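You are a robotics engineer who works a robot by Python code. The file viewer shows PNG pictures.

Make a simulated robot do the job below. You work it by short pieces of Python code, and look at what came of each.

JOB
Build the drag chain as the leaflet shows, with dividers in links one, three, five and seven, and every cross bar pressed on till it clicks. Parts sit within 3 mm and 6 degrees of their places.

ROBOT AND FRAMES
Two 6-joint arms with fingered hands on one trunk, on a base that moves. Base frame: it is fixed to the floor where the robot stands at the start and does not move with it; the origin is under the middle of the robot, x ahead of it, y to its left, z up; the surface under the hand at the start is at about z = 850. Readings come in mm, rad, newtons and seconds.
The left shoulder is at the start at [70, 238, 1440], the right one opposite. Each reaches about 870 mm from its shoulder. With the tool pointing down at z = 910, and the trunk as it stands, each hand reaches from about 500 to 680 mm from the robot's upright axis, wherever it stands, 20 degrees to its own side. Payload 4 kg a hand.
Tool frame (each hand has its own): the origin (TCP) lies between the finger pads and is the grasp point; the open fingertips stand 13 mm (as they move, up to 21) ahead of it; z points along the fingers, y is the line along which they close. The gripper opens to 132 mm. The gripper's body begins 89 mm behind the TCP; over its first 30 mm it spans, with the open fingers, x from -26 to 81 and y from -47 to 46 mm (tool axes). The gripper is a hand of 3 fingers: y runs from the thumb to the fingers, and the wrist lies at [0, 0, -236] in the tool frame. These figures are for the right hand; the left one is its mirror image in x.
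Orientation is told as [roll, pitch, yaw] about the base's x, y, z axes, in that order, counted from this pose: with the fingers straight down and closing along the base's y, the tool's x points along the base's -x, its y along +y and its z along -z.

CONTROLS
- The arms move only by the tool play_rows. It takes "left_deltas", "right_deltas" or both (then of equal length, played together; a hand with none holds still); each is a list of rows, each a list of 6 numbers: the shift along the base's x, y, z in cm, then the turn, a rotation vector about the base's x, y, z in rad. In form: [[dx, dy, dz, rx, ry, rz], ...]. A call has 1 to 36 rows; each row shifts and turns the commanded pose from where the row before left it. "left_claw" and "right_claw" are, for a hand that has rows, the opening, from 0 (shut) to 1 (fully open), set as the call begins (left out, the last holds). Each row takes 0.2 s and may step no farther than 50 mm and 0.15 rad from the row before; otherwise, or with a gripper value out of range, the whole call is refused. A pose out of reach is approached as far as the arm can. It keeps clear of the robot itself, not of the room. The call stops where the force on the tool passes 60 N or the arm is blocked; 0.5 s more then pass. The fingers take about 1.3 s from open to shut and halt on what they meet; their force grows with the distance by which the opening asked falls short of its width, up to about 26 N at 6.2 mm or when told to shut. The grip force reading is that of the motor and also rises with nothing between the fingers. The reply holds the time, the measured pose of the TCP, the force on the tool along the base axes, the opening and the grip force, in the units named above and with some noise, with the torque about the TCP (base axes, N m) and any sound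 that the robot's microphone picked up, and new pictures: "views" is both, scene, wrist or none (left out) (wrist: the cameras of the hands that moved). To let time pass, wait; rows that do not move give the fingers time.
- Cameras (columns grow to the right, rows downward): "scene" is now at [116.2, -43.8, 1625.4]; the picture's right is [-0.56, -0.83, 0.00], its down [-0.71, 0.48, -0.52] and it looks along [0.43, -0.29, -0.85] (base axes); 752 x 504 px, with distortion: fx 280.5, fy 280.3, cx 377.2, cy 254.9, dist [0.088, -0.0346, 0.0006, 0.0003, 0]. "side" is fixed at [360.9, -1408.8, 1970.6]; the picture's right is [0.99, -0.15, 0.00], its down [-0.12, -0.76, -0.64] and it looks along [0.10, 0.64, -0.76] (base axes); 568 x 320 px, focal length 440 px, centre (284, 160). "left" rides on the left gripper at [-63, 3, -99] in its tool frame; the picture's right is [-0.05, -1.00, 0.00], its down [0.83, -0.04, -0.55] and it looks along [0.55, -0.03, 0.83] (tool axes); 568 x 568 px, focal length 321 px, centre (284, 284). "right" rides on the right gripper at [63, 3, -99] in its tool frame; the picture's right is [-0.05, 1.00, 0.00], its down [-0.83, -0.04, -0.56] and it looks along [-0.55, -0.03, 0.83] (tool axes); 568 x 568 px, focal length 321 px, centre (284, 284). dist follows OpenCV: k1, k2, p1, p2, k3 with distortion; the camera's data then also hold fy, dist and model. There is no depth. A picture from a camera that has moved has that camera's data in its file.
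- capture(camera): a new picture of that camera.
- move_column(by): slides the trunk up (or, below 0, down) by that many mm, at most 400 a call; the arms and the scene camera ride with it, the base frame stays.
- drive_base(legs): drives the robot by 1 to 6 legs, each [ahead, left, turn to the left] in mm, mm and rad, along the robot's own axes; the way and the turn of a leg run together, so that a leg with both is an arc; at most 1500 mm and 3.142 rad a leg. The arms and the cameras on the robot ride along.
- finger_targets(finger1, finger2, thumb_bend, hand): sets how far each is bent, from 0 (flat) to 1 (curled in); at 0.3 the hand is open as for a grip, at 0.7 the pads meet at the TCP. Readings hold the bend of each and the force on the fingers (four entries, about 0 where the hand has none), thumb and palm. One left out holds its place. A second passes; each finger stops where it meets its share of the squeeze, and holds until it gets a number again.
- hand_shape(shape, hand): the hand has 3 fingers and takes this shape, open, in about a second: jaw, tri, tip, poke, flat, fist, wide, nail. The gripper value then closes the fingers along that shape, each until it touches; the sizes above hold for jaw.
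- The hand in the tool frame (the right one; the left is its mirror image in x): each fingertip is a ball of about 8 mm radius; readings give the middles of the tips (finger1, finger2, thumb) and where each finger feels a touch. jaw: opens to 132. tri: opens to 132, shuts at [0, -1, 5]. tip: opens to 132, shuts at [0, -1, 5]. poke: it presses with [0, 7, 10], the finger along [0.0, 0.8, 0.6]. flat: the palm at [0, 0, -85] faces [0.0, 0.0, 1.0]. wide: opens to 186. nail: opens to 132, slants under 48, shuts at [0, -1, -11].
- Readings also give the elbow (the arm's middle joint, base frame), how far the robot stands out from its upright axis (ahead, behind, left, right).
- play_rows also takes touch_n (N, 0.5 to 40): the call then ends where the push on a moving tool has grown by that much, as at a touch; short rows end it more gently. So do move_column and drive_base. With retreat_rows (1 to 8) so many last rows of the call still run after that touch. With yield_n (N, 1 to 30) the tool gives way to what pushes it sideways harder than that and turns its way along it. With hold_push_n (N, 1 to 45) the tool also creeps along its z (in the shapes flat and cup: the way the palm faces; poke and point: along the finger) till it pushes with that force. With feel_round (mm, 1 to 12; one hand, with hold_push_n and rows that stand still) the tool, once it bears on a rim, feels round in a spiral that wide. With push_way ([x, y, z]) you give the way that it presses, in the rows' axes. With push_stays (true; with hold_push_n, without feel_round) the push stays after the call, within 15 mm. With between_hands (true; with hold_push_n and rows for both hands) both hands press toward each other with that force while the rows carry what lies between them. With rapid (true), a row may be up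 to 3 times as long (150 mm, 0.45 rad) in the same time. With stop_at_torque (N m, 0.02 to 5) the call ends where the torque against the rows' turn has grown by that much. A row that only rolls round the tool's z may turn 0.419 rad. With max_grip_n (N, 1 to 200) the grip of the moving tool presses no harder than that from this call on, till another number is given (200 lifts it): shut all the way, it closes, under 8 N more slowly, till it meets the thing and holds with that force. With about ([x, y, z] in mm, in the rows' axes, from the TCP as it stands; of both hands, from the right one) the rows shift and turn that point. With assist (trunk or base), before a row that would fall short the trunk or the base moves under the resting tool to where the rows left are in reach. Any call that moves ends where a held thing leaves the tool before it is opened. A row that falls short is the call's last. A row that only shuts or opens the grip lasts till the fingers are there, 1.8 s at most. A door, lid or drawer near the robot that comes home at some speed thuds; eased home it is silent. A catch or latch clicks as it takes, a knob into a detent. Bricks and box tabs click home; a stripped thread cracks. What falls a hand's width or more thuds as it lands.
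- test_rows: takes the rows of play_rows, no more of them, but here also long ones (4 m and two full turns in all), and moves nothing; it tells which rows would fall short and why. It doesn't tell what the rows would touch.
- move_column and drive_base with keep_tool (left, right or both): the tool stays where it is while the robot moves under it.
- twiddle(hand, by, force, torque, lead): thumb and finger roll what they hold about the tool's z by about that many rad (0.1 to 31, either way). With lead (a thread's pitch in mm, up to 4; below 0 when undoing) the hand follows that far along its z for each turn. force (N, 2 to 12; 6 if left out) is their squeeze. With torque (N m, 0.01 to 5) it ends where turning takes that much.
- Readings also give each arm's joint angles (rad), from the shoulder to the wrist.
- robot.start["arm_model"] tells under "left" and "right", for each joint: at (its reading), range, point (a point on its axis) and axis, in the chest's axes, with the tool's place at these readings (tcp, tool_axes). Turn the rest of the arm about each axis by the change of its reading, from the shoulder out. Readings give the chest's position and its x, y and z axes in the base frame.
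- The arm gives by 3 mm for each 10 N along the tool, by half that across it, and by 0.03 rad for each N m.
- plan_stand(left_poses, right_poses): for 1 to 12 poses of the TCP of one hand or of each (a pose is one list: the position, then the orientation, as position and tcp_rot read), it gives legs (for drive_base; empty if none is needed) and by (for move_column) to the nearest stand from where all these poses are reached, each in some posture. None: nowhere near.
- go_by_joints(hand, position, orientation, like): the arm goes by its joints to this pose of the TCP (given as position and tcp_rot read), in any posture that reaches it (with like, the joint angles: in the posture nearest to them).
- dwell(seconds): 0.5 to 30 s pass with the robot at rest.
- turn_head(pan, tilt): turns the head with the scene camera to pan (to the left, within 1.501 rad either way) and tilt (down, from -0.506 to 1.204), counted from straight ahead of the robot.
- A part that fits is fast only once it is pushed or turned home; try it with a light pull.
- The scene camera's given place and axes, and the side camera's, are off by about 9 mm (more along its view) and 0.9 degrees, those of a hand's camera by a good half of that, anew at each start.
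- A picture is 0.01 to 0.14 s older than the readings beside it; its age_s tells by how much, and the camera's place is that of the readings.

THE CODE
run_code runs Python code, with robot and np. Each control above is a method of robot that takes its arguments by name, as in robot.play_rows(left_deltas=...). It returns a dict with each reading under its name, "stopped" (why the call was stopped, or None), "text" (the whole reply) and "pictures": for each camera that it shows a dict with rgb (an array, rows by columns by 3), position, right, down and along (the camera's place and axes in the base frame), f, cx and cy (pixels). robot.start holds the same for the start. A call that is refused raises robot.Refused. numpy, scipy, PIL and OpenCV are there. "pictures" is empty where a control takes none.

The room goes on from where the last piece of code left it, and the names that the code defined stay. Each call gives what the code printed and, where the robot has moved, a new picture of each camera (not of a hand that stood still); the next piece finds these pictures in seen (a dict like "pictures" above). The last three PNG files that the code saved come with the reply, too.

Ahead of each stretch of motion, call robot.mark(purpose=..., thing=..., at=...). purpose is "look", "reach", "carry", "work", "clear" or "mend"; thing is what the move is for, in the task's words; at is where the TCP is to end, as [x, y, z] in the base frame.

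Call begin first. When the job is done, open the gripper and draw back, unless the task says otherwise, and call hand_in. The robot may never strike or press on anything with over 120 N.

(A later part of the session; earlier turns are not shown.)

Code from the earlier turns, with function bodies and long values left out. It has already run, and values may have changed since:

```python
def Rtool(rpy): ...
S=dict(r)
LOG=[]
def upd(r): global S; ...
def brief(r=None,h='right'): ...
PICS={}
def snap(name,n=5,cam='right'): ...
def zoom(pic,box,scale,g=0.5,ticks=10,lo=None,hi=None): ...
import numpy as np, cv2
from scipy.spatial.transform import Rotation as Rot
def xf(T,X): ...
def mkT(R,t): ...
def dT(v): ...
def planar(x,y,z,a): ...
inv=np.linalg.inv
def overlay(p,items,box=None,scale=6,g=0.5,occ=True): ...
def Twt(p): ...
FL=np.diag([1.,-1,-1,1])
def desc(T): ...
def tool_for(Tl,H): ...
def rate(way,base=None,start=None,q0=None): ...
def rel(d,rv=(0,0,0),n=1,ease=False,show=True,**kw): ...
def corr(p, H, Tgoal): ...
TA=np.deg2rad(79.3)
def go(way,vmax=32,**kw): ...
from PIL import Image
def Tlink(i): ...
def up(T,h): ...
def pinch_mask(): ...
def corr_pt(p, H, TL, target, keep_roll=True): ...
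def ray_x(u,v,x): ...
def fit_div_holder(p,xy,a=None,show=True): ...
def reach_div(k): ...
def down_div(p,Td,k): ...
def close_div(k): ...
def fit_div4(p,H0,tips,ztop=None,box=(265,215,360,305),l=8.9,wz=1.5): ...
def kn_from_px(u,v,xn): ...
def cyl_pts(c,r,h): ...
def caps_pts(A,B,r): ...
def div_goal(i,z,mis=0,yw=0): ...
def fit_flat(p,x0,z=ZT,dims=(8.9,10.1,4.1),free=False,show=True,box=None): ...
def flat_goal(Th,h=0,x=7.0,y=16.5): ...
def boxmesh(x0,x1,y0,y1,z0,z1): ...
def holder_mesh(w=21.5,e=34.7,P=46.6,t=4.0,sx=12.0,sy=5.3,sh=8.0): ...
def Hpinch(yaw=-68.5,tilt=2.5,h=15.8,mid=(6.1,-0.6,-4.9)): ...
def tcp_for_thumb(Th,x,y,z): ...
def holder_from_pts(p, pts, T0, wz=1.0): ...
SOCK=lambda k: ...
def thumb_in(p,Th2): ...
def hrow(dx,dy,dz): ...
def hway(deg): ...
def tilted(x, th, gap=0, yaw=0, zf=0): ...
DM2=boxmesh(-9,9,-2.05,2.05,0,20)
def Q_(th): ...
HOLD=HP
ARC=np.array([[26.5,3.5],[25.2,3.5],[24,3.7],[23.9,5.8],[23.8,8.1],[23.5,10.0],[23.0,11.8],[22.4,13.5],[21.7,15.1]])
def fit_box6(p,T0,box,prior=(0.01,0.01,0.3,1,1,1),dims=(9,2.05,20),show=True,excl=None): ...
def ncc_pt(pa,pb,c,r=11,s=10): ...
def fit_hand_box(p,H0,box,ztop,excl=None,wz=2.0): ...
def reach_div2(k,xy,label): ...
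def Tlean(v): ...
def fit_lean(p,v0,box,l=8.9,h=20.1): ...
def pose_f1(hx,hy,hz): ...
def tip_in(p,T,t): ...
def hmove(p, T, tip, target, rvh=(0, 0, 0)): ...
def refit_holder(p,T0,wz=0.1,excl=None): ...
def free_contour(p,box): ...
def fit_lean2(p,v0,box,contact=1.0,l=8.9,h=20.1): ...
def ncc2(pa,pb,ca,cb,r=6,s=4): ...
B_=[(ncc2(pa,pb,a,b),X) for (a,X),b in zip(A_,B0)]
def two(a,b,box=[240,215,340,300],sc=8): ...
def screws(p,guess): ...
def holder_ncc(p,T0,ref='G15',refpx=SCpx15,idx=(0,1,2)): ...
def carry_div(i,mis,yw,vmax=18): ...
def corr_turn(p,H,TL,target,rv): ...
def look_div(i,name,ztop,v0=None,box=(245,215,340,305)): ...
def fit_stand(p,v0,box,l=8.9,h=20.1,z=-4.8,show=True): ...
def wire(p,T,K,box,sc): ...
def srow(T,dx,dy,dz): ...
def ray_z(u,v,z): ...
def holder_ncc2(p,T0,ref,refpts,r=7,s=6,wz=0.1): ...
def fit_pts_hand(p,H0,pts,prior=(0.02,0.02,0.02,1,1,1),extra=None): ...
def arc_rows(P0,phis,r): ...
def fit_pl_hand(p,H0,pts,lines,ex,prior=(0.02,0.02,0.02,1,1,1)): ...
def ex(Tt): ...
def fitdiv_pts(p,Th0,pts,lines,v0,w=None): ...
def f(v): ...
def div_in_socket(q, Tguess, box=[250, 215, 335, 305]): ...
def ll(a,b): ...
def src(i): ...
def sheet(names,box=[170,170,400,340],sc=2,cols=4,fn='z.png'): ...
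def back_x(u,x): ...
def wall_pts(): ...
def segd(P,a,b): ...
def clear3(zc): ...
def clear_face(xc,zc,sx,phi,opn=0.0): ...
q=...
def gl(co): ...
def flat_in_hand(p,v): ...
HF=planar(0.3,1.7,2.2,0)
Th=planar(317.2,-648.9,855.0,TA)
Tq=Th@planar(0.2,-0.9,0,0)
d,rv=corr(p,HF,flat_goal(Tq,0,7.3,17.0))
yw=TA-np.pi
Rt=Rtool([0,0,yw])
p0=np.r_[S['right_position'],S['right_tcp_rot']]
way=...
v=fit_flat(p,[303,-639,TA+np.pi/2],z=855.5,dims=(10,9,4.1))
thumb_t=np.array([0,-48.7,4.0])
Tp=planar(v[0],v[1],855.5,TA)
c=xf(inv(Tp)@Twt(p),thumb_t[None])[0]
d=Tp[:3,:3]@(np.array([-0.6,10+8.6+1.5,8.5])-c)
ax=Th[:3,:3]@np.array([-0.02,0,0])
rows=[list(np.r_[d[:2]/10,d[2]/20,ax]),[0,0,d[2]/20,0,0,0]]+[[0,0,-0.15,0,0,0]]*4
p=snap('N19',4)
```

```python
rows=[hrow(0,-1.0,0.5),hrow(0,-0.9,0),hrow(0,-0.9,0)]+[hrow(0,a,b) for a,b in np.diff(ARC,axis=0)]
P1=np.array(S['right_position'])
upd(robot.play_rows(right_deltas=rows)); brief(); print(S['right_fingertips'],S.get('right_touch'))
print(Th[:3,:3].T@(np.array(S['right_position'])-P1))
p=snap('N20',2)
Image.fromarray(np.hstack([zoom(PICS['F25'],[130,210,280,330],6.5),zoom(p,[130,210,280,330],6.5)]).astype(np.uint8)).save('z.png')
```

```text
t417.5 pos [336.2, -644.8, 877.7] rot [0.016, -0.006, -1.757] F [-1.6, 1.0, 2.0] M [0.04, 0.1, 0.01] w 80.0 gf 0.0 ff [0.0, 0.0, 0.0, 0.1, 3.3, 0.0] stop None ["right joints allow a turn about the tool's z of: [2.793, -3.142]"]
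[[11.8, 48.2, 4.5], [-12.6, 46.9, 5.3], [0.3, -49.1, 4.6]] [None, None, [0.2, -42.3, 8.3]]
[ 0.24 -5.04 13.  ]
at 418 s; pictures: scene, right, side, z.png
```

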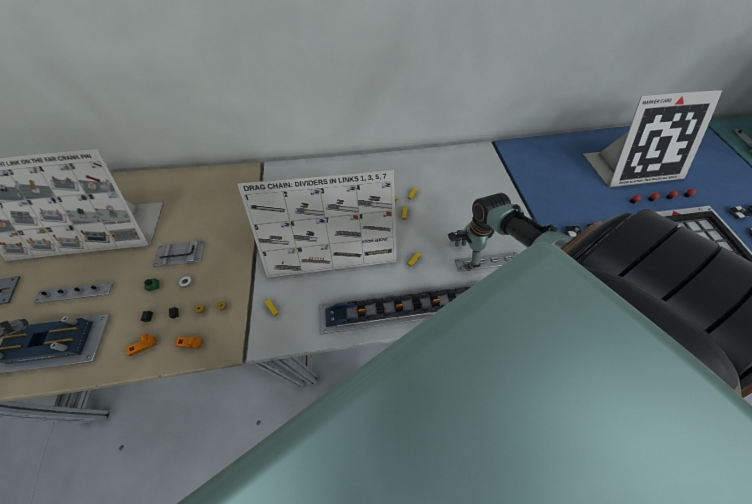

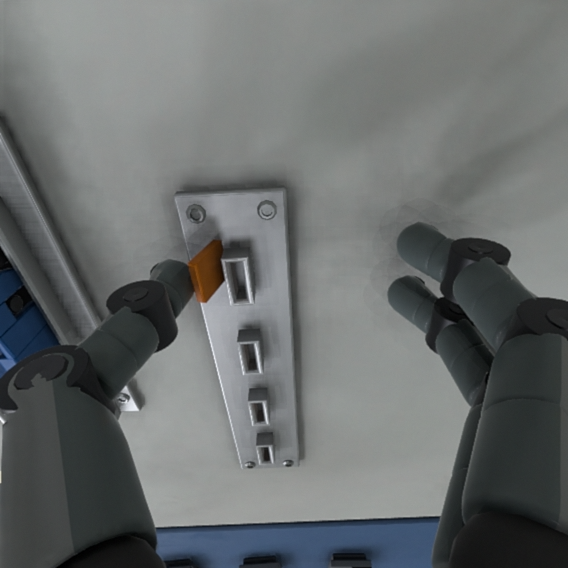

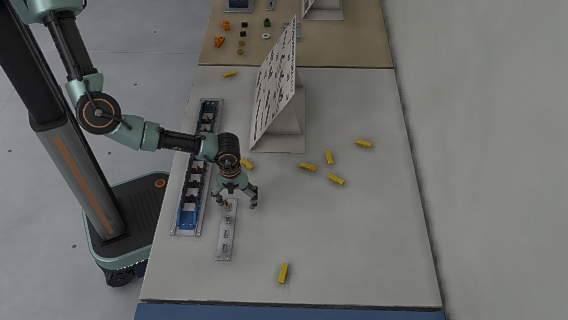

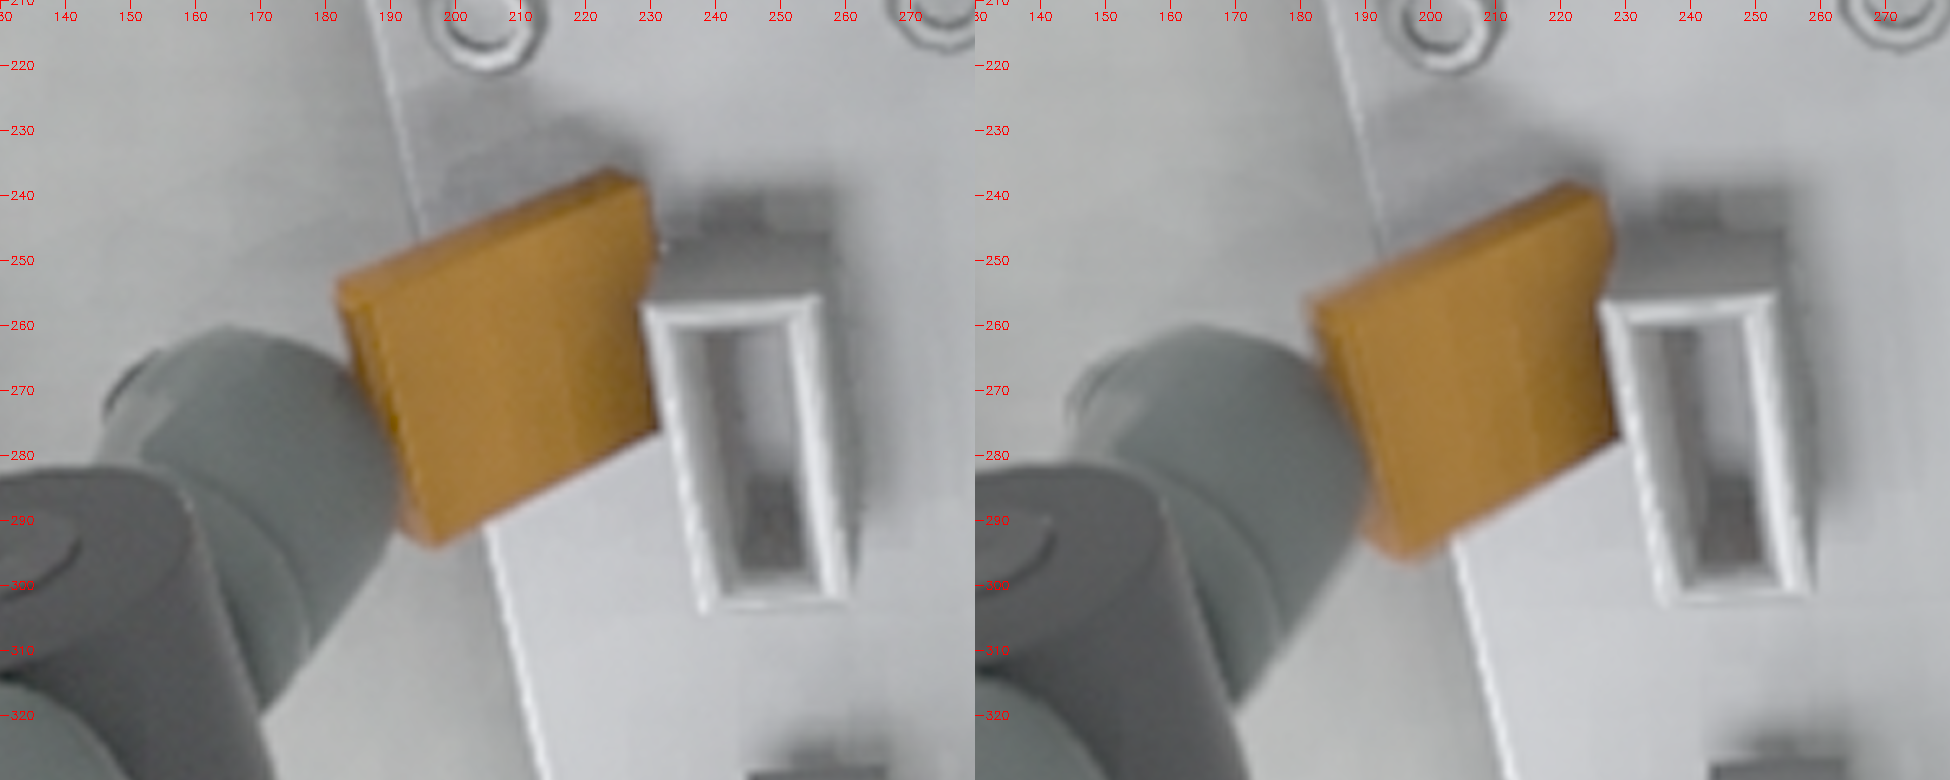

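```python
q=np.array([B_(t_)+np.array([0.4,-0.2])*(t_-42)/28 for t_ in np.linspace(42,70,8)])
upd(robot.play_rows(right_deltas=[hrow(0,a,b) for a,b in np.diff(q,axis=0)])); brief(); print(S['right_fingertips'],S.get('right_touch'))
p=snap('N21',3)
Image.fromarray(np.hstack([zoom(PICS[k],[150,215,250,310],6.5) for k in ('F26','F27','N21')]).astype(np.uint8)).save('z.png')
```

```text
Traceback (most recent call last):
  File "code287", line 1, in <module>
    q=np.array([B_(t_)+np.array([0.4,-0.2])*(t_-42)/28 for t_ in np.linspace(42,70,8)])
                ~~^^^^
TypeError: 'list' object is not callable
at 418 s; pictures: none, as the robot has not moved
```

```python
def arcB(th): th=np.deg2rad(th); return np.array([20*np.cos(th)+4.1*np.sin(th),20*np.sin(th)])
q=np.array([arcB(t_)+np.array([0.4,-0.2])*(t_-42)/28 for t_ in np.linspace(42,70,8)])
upd(robot.play_rows(right_deltas=[hrow(0,a,b) for a,b in np.diff(q,axis=0)])); brief(); print(S['right_fingertips'],S.get('right_touch'))
p=snap('N21',3)
Image.fromarray(np.hstack([zoom(PICS[k],[150,215,250,310],6.5) for k in ('F26','F27','N21')]).astype(np.uint8)).save('z.png')
```

```text
t420.4 pos [343.0, -647.1, 881.1] rot [0.023, -0.007, -1.755] F [-0.7, -0.5, -0.2] M [-0.04, -0.03, -0.01] w 79.0 gf 0.0 ff [0.0, 0.0, 0.0, 0.0, 0.0, 0.1] stop None ["right joints allow a turn about the tool's z of: [2.793, -3.142]"]
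[[11.8, 48.2, 4.5], [-12.6, 46.9, 5.3], [0.3, -49.1, 4.6]] None
at 420 s; pictures: scene, right, side, z.png
```

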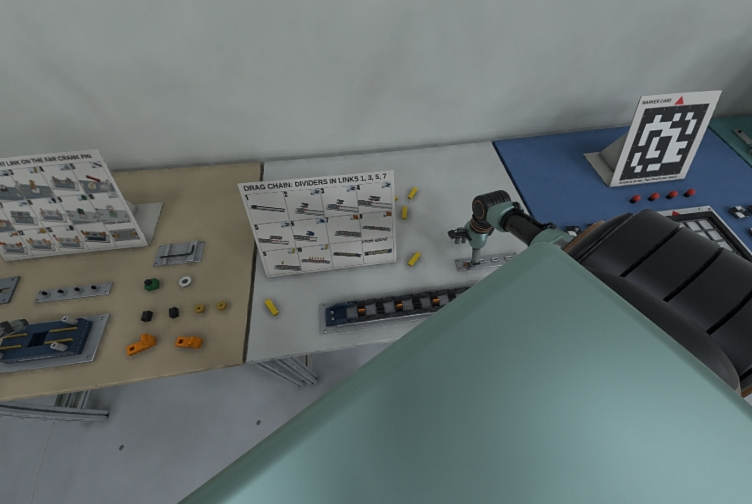

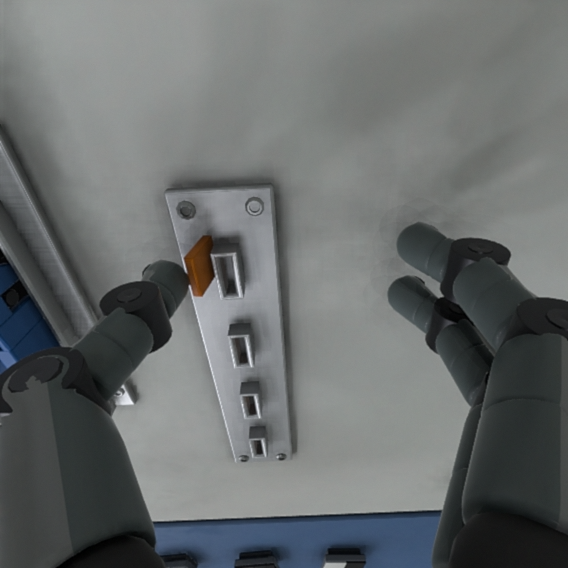

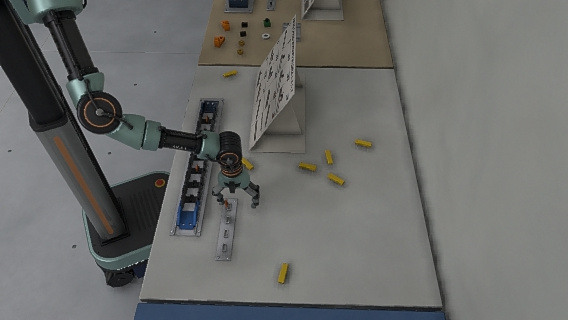

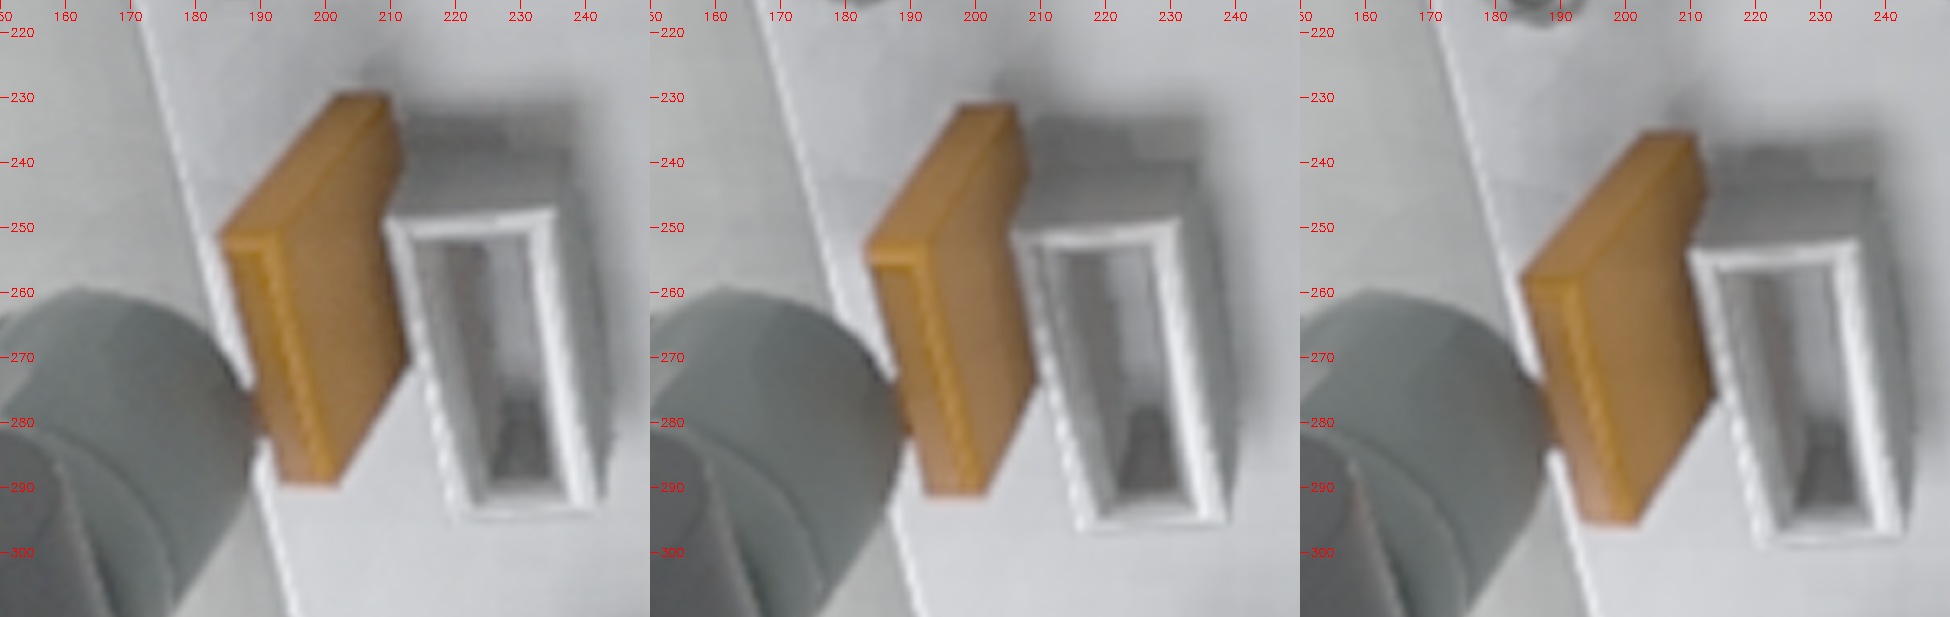

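```python
upd(robot.play_rows(right_deltas=[hrow(0,-0.8,0)]*5)); brief()
p=snap('N22',4)
Image.fromarray(np.hstack([zoom(PICS[k],[150,215,250,310],6.5) for k in ('F28','F29','N22')]).astype(np.uint8)).save('z.png')
```

```text
t421.7 pos [346.9, -647.4, 882.9] rot [0.024, -0.007, -1.756] F [0.3, 0.5, 0.3] M [0.01, 0.0, 0.03] w 79.0 gf 0.0 ff [0.0, 0.0, 0.1, 0.1, 0.0, 0.1] stop None ["right joints allow a turn about the tool's z of: [2.793, -3.142]"]
at 422 s; pictures: scene, right, side, z.png
```

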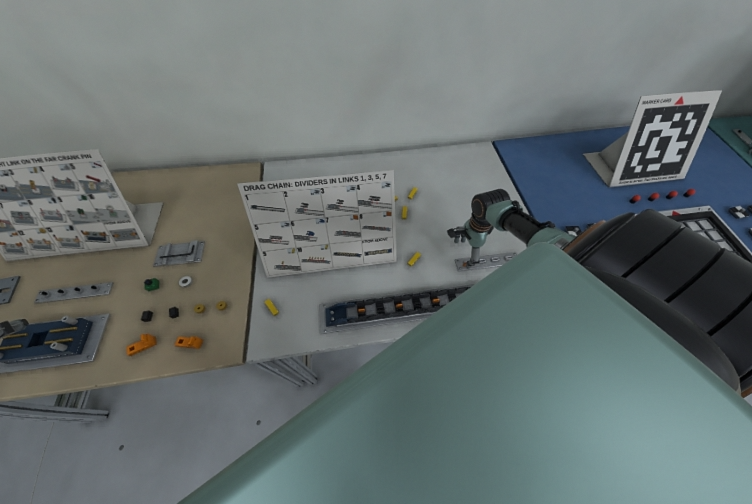

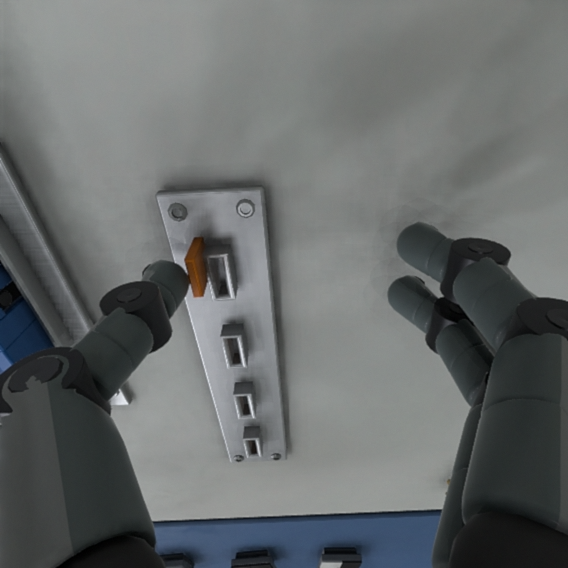

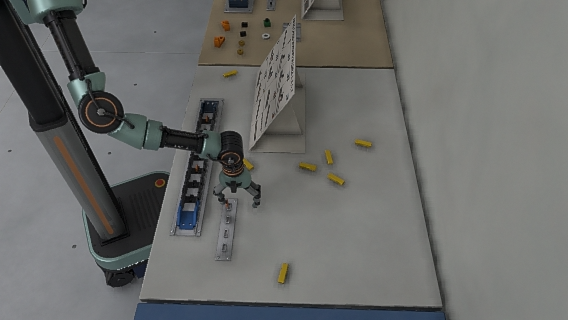

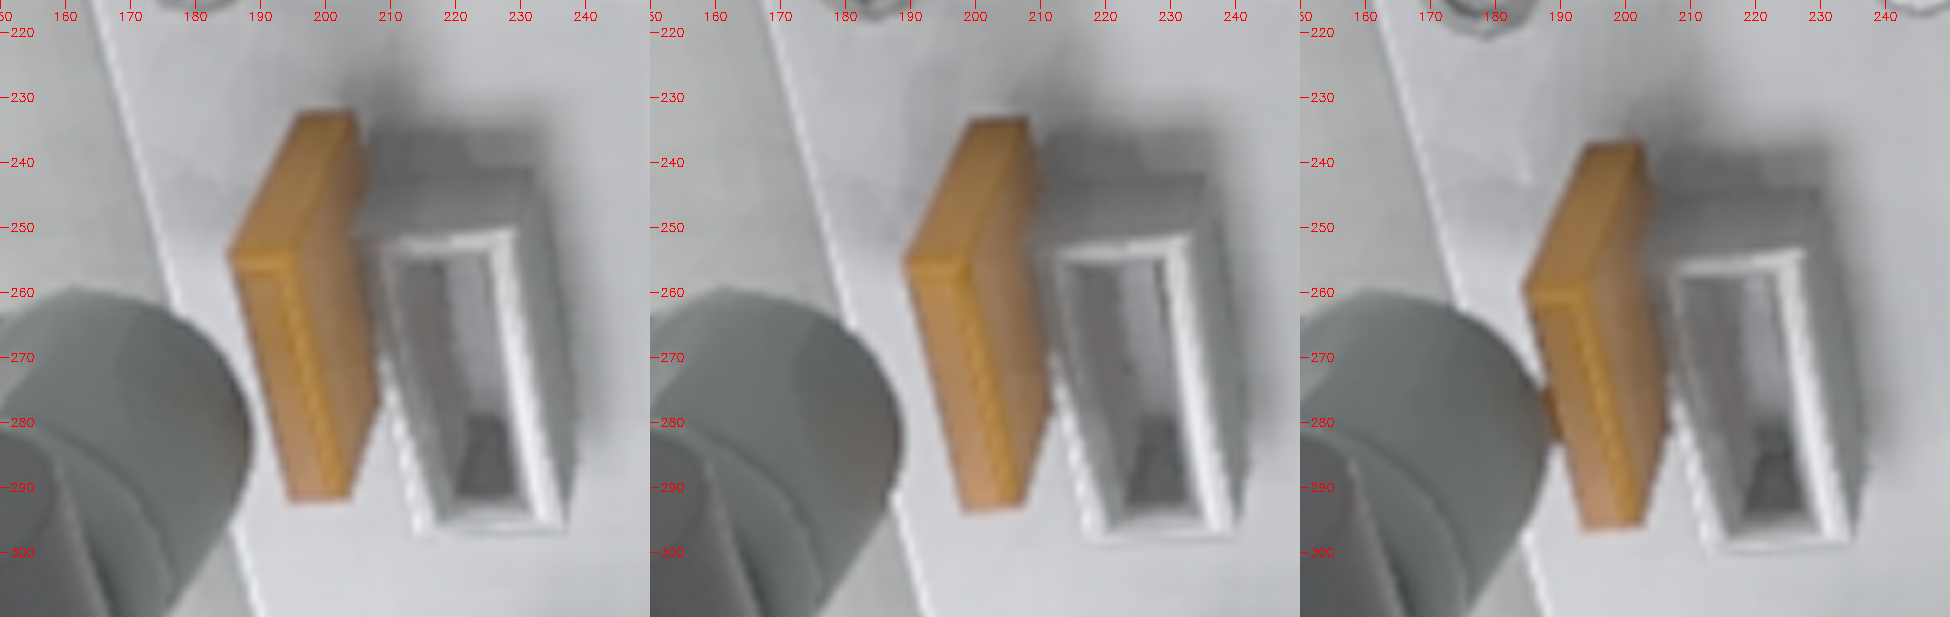

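```python
for i in (216,217,218,219,220,225,226): print(i,LOG[i]['right_fingertips'][1:],LOG[i].get('right_touch'))
def Hface(f2=(-11.8,6.8,3.3),th=(0,-6.6,2.5),phi=10,depth=3.0,xc=0.0):
    f=np.array(f2)*[1,-1,-1]; t_=np.array(th)*[1,-1,-1]; y=(t_-f)/np.linalg.norm(t_-f); z=np.array([0,0,1.]); z=z-y*(z@y); z/=np.linalg.norm(z); x=np.cross(y,z)
    R=np.c_[x,y,z]@Rot.from_rotvec([0,np.deg2rad(phi),0]).as_matrix(); m=(f+t_)/2-0.5*y
    return mkT(R,m-R@np.array([xc,0,20.2-depth]))
HFP=Hface(); print(desc(HFP))
Tb=fit_box6(p,Th@tilted(6.0,np.deg2rad(90)),[172,225,215,303],prior=(0.01,0.01,2.0,300,300,20),excl=lambda C:(C[:,0]>200)&(C[:,1]>243))
Tb=planar(Tb[0,3],Tb[1,3],Tb[2,3],TA)
gF=tool_for(Tb@dT([0,0,0,np.deg2rad(-4),0,0]),HFP); print(gF.round(3))
g7=tool_for(Tlink(7)@planar(-3.6,-0.3,8,0),HFP); print(g7.round(3))
print(rate([gF+[0,0,22,0,0,0],gF,gF+[0,0,38,0,0,0],g7+[0,0,32,0,0,0],g7]))
Image.fromarray(overlay(p,[(DM2,Tb),(HOLD,Th)],box=[150,190,270,320],scale=8).astype(np.uint8)).save('z.png')
```

```text
216 [[-12.0, 5.1, 3.5], [0.1, -18.4, 4.3]] None
217 [[-12.0, 5.1, 3.5], [-0.2, -11.6, 3.4]] [None, [-9.2, 0.8, 8.2], [-6.0, -3.3, 4.2]]
218 [[-11.5, 6.2, 3.1], [0.1, -6.0, 2.1]] [None, [-7.9, 1.5, 3.7], [-5.5, -1.7, 2.6]]
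219 [[-11.5, 6.2, 3.1], [0.1, -6.0, 2.1]] [None, [-7.3, 2.1, 3.1], [-5.8, -1.9, 3.1]]
220 [[-11.5, 6.2, 3.1], [0.1, -6.0, 2.1]] [None, [-6.8, 1.8, 3.3], [-5.2, -0.7, 3.0]]
225 [[-11.9, 7.8, 3.9], [0.5, -3.1, 0.8]] [None, [-8.5, 3.7, 2.8], [-5.5, 1.3, 1.8]]
226 [[-12.2, 4.1, 2.0], [0.5, -11.9, 5.2]] [None, [-7.8, 1.7, 11.2], [-6.6, -7.6, 2.5]]
[ -7.97   2.07 -19.84   2.6    9.99 -40.91]
box [ 6.12  9.13 -0.16  0.07  0.03  0.96] 0.26
[ 304.15 -636.32  875.1     0.2     0.06   -1.03]
[ 201.01 -595.87  884.34    0.15    0.1    -1.03]
{'n': 12, 'err': 0.2, 'q1': -0.86, 'q2': (0.76, 1.16), 'q4': (1.14, 1.7), 'q6': -1.16, 'q7': (-0.62, 0.15), 'arm': 219, 'hand': 143}
at 422 s; pictures: z.png
```

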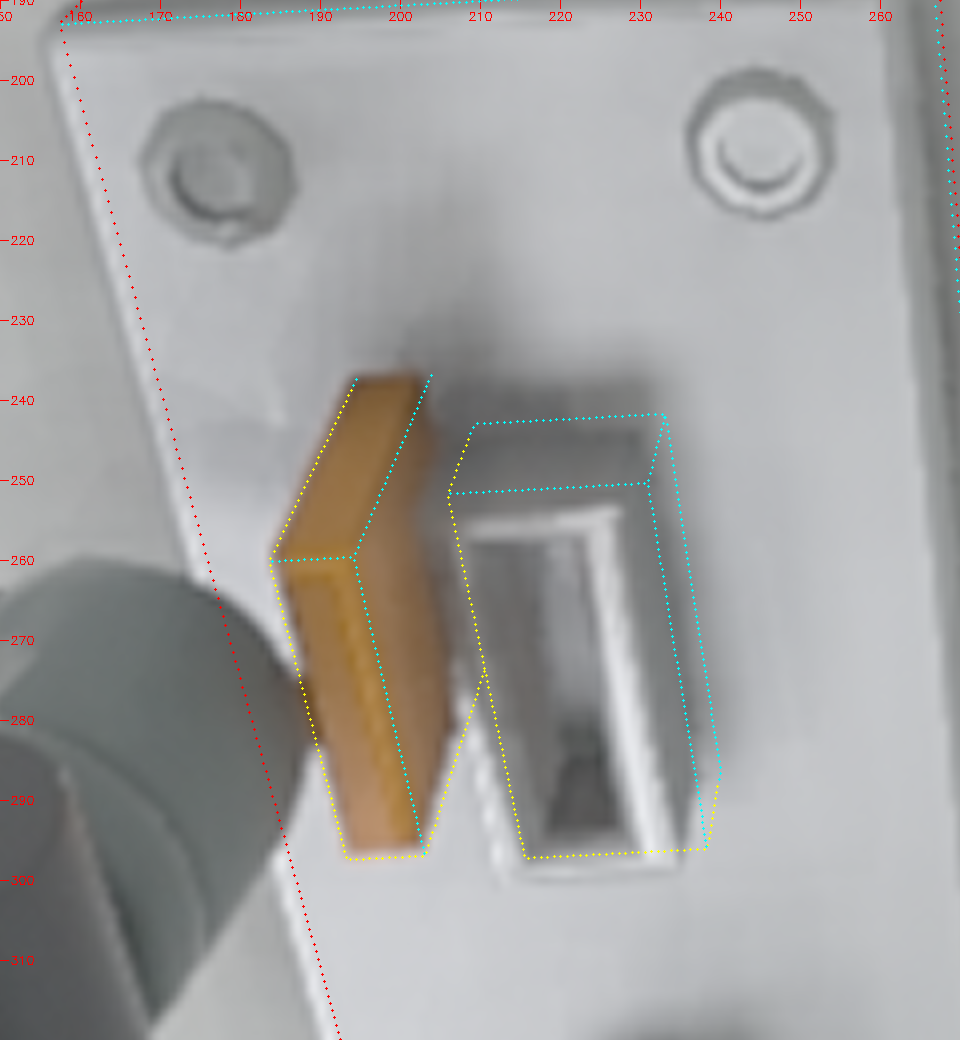

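```python
robot.mark(purpose='mend',thing='divider for link seven',at=list(map(float,gF[:3])))
p0=np.r_[S['right_position'],S['right_tcp_rot']]
gh=gF+[0,0,27,0,0,0]
way=[p0+np.r_[Th[:3,:3]@[0,4,1],0,0,0],p0*0.7+gh*0.3+[0,0,6,0,0,0],gh]
print(rate(way)); go(way,vmax=16,check=True)
upd(robot.finger_targets(finger1=0.24,finger2=0.695,thumb_bend=0.665,hand='right')); brief(); print(S['right_fingertips'],S['right_bend'])
p=snap('N23',6)
Image.fromarray(overlay(p,[(DM2,Tb),(HOLD,Th)],box=[220,180,380,330],scale=7).astype(np.uint8)).save('z.png')
```

```text
{'n': 7, 'err': 0.3, 'q1': -0.45, 'q2': (0.76, 0.96), 'q4': (1.14, 1.37), 'q6': -1.16, 'q7': (-0.56, 0.15), 'arm': 219, 'hand': 143}
t423.6 pos [303.8, -636.5, 900.5] rot [0.2, 0.06, -1.024] F [-0.2, -1.0, 0.2] M [0.0, -0.03, -0.02] w 79.0 gf 0.0 ff [0.0, 0.1, 0.1, 0.0, 0.0, 0.1] stop None ["right joints allow a turn about the tool's z of: [3.491, -2.443]"]
t424.8 pos [303.9, -636.2, 900.6] rot [0.198, 0.06, -1.025] F [-0.1, -0.4, 0.1] M [0.0, -0.02, 0.0] w 78.0 gf 0.0 ff [0.1, 0.0, 0.1, 0.0, 0.0, 0.0] stop None []
[[12.5, 58.4, 6.3], [-12.0, 38.5, 6.8], [0.4, -34.0, 5.6]] [0.39, 0.51, 0.57]
at 425 s; pictures: scene, right, side, z.png
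```

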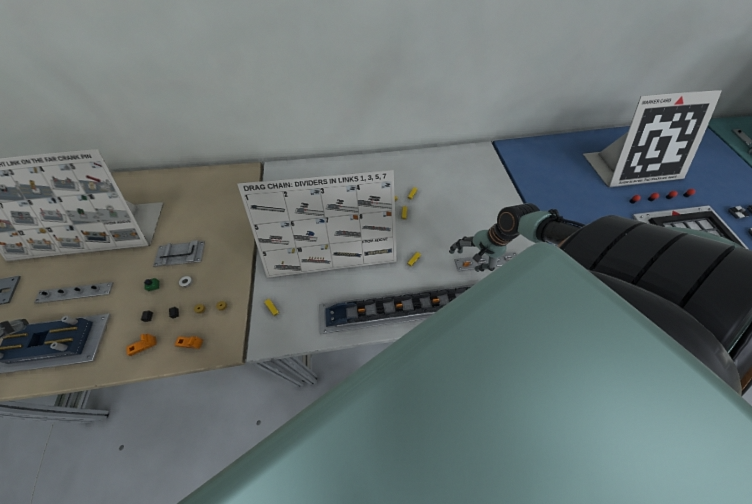

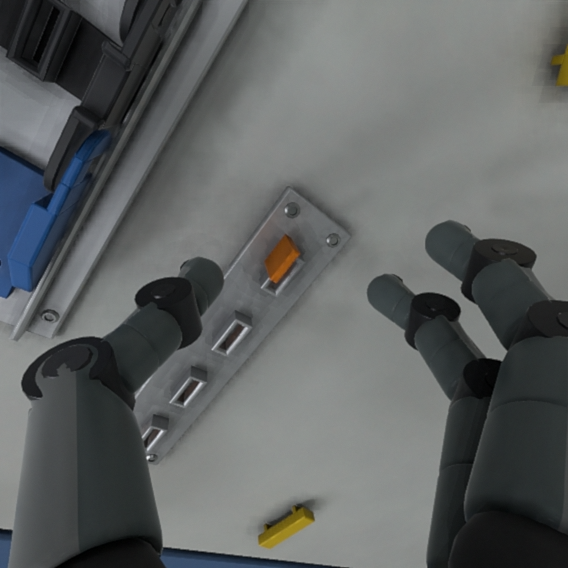

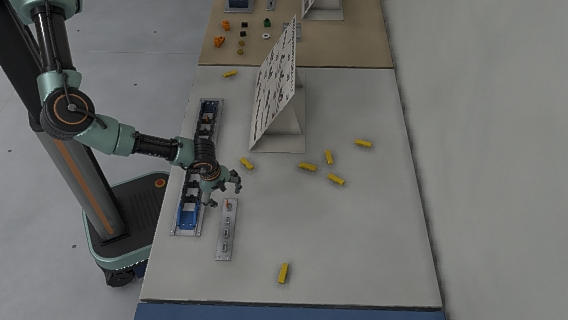

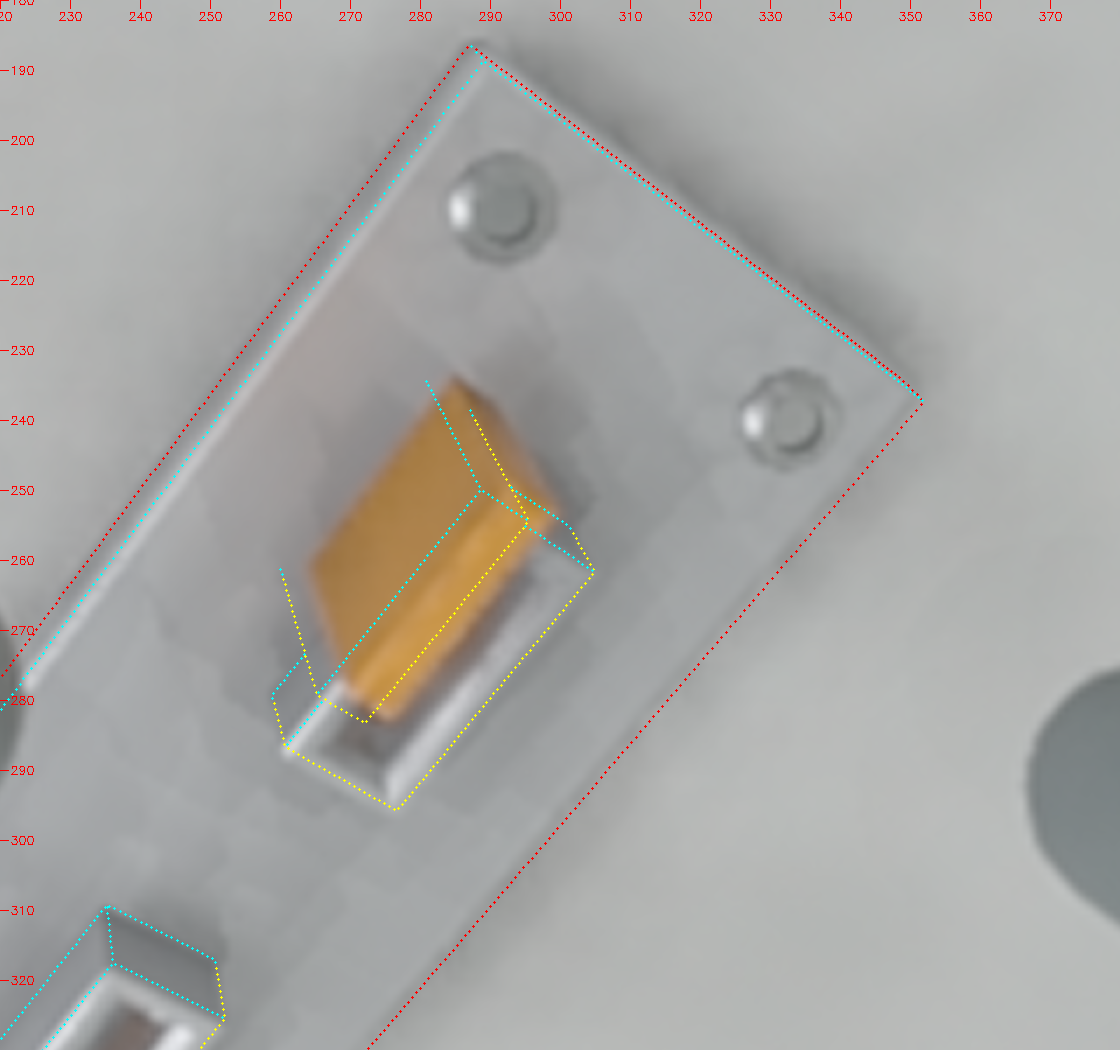

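```python
Tb=fit_box6(p,Tb,[255,225,310,292],prior=(0.01,0.01,3.0,300,300,20),dims=(8.9,2.05,20.2))
Tb=planar(Tb[0,3],Tb[1,3],855.0,np.arctan2(Tb[1,0],Tb[0,0]))
Tgo=Tb@dT([0,0,0,np.deg2rad(-4),0,0])
d=Tgo[:3,3]-(Twt(p)@FL@HFP)[:3,3]; print(d)
rel([d[0],d[1],0],n=5,max_grip_n=8); print(S['right_fingertips'],S['right_bend'])
```

```text
box [ 7.15  7.57 -0.06  0.05  0.02  0.69] 0.14
[  1.68  -0.36 -27.69]
t426.3 pos [306.6, -636.3, 900.5] rot [0.198, 0.06, -1.025] F [0.0, 0.0, 0.0] M [-0.04, -0.02, 0.02] w 73.7 gf 0.0 ff [0.0, 0.0, 0.0, 0.0, 0.0, 0.0] stop None ["right joints allow a turn about the tool's z of: [3.491, -2.443]"]
[[12.4, 72.4, 5.4], [-12.1, 18.2, 5.6], [0.7, -16.4, 3.7]] [0.31, 0.63, 0.66]
at 426 s; pictures: scene, right, side
```

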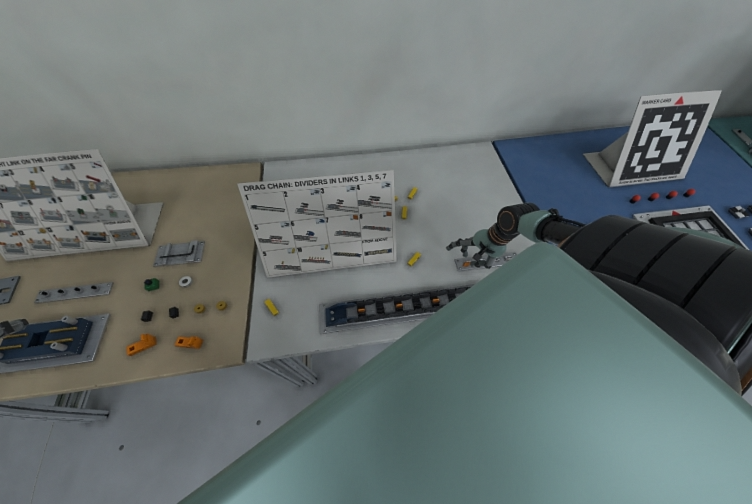

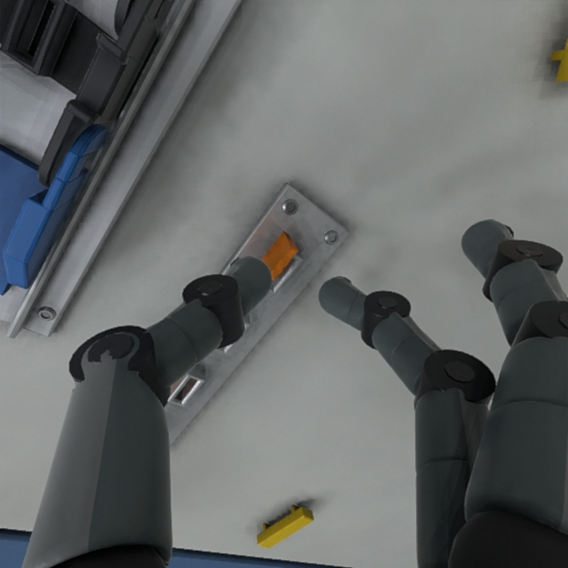

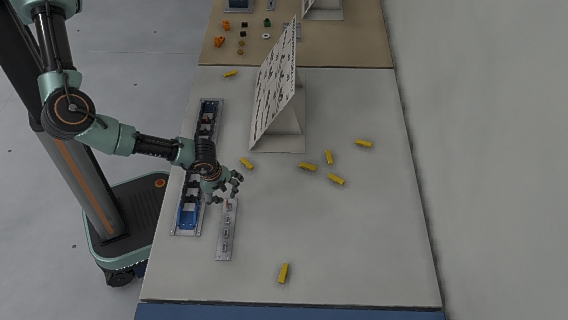

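```python
rel([0,0,-14],n=6,ease=True,touch_n=2); print(S['right_fingertips'],S['right_bend'])
p=snap('N24',6)
Image.fromarray(np.hstack([zoom(p,[235,215,345,325],8),overlay(p,[(DM2,Tb),(HOLD,Th)],box=[235,215,345,325],scale=8)]).astype(np.uint8)).save('z.png')
for t_ in S['right_fingertips']: print(tip_in(p,Tb,t_))
```

```text
t427.8 pos [307.1, -636.4, 886.5] rot [0.198, 0.06, -1.025] F [-0.7, 0.5, -0.6] M [-0.02, -0.01, -0.01] w 81.4 gf 0.2 ff [0.1, 0.0, 0.1, 0.0, 0.0, 0.0] stop None ["right joints allow a turn about the tool's z of: [3.491, -2.269]"]
[[11.5, 80.0, 2.1], [-12.1, 10.3, 4.5], [0.7, -16.4, 3.7]] [0.24, 0.69, 0.66]
[ 62.  -47.9  45.9]
[  0.3 -11.6  28.5]
[-7.2 16.8 24.8]
at 428 s; pictures: scene, right, side, z.png
```

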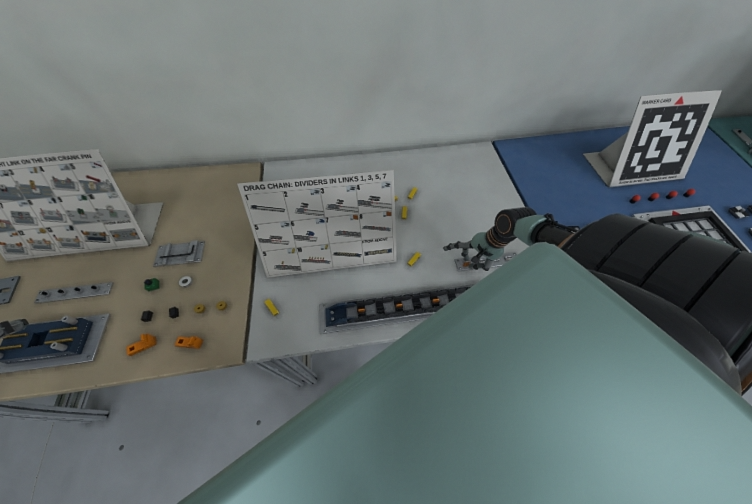

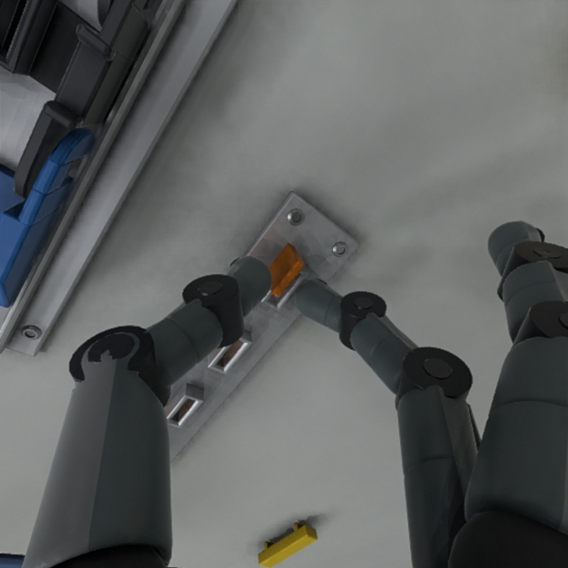

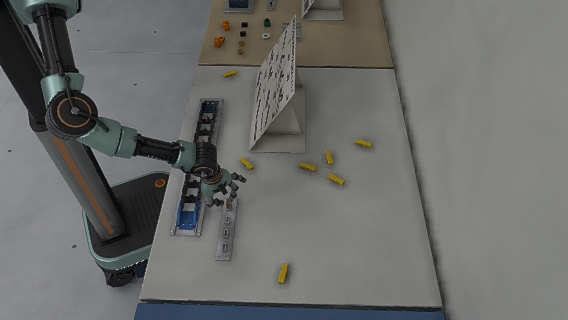

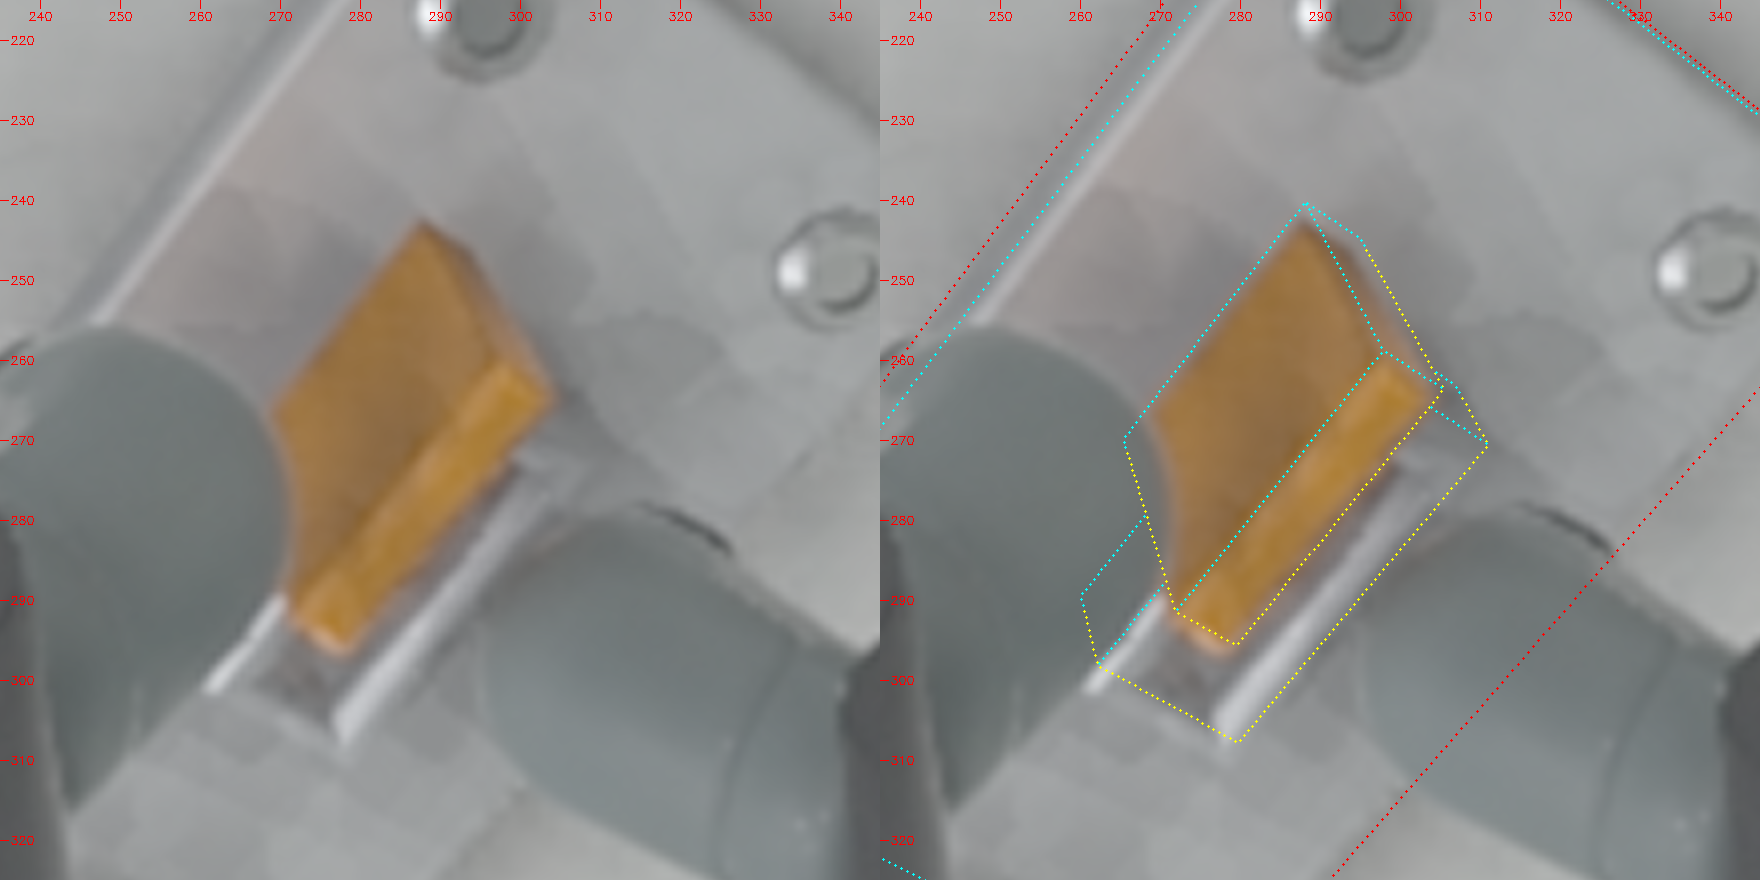

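```python
Tb2=fit_box6(p,Tb,[262,235,312,303],prior=(0.01,0.01,0.5,300,300,20),dims=(8.9,2.05,20.2),excl=lambda C:(C[:,0]<274)&(C[:,1]>263)&(C[:,1]<293))
Th3=holder_from_pts(p,[((340.3,248.8),(28.5,-13.85,1.5)),((295.3,216.5),(28.5,13.85,1.5)),((260.3,301),(-12,5.3,8)),((278,309.5),(-12,-5.3,8))],Th,wz=0.3)
print(desc(inv(Th3)@Tb2))
for t_ in S['right_fingertips'][1:]+[[-11.8,6.8,3.3],[0,-6.6,2.5],[0,-11.5,3.5]]: print(tip_in(p,Tb2,t_))
```

```text
box [ 5.9   7.08 -0.68 -0.09  0.02  0.17] 0.17
holder [-1.38  0.41  0.33  0.  ] [-0.   0.   0.8  0.3 -0.4 -0.7 -0.5  0.3  0.1  0.5]
[ 7.3   6.66 -1.01 -0.09  0.02  0.04]
[  1.6 -11.2  29.2]
[-6.1 17.2 25.5]
[-0.6 -8.3 29.7]
[-0.5  9.6 28.6]
[-3.5 13.1 26.6]
at 428 s; pictures: none, as the robot has not moved
```

```python
rows=[hrow(0.4,0.2,-2.5),hrow(0,0,-3),hrow(0,0,-2.5),hrow(0,0.2,-2),hrow(0,0.2,-1.5)]
upd(robot.play_rows(right_deltas=rows,touch_n=1.5)); brief(); print(S['right_fingertips'],S.get('right_touch'))
p=snap('N25',6)
Tb3=fit_box6(p,Tb2,[262,240,320,315],prior=(0.01,0.01,0.5,30,300,20),dims=(8.9,2.05,20.2),excl=lambda C:(C[:,0]<276)&(C[:,1]>262)&(C[:,1]<300))
for t_ in S['right_fingertips'][1:]+[[-11.8,6.8,3.3],[0,-6.6,2.5]]: print(tip_in(p,Tb3,t_))
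Image.fromarray(np.hstack([zoom(p,[235,225,345,335],8),overlay(p,[(DM2,Tb3)],box=[235,225,345,335],scale=8)]).astype(np.uint8)).save('z.png')
```

```text
t429.6 pos [305.5, -636.9, 877.2] rot [0.198, 0.06, -1.025] F [0.2, 0.5, 0.6] M [-0.03, -0.01, 0.01] w 81.4 gf 0.1 ff [0.1, 0.1, 0.0, 0.1, 0.0, 0.0] stop stopped in row 5 (right hand): the force on the tool changed by as much as was asked; the commanded pose now lies on the row's line, as far along as the tool got ["right joints allow a turn about the tool's z of: [3.491, -2.269]", "stopped in row 5 (right hand): the force on the tool changed by as much as was asked; the commanded pose now lies on the row's line, as far along as the tool got"]
[[11.5, 80.0, 2.1], [-12.1, 10.3, 4.5], [0.7, -16.4, 3.7]] None
box [ 6.66  6.04 -0.1  -1.7   0.09  0.99] 0.19
[  0.5 -11.5  18.7]
[-6.9 17.  15.8]
[-1.7 -8.6 19.3]
[-1.4  9.3 18.6]
at 430 s; pictures: scene, right, side, z.png
```

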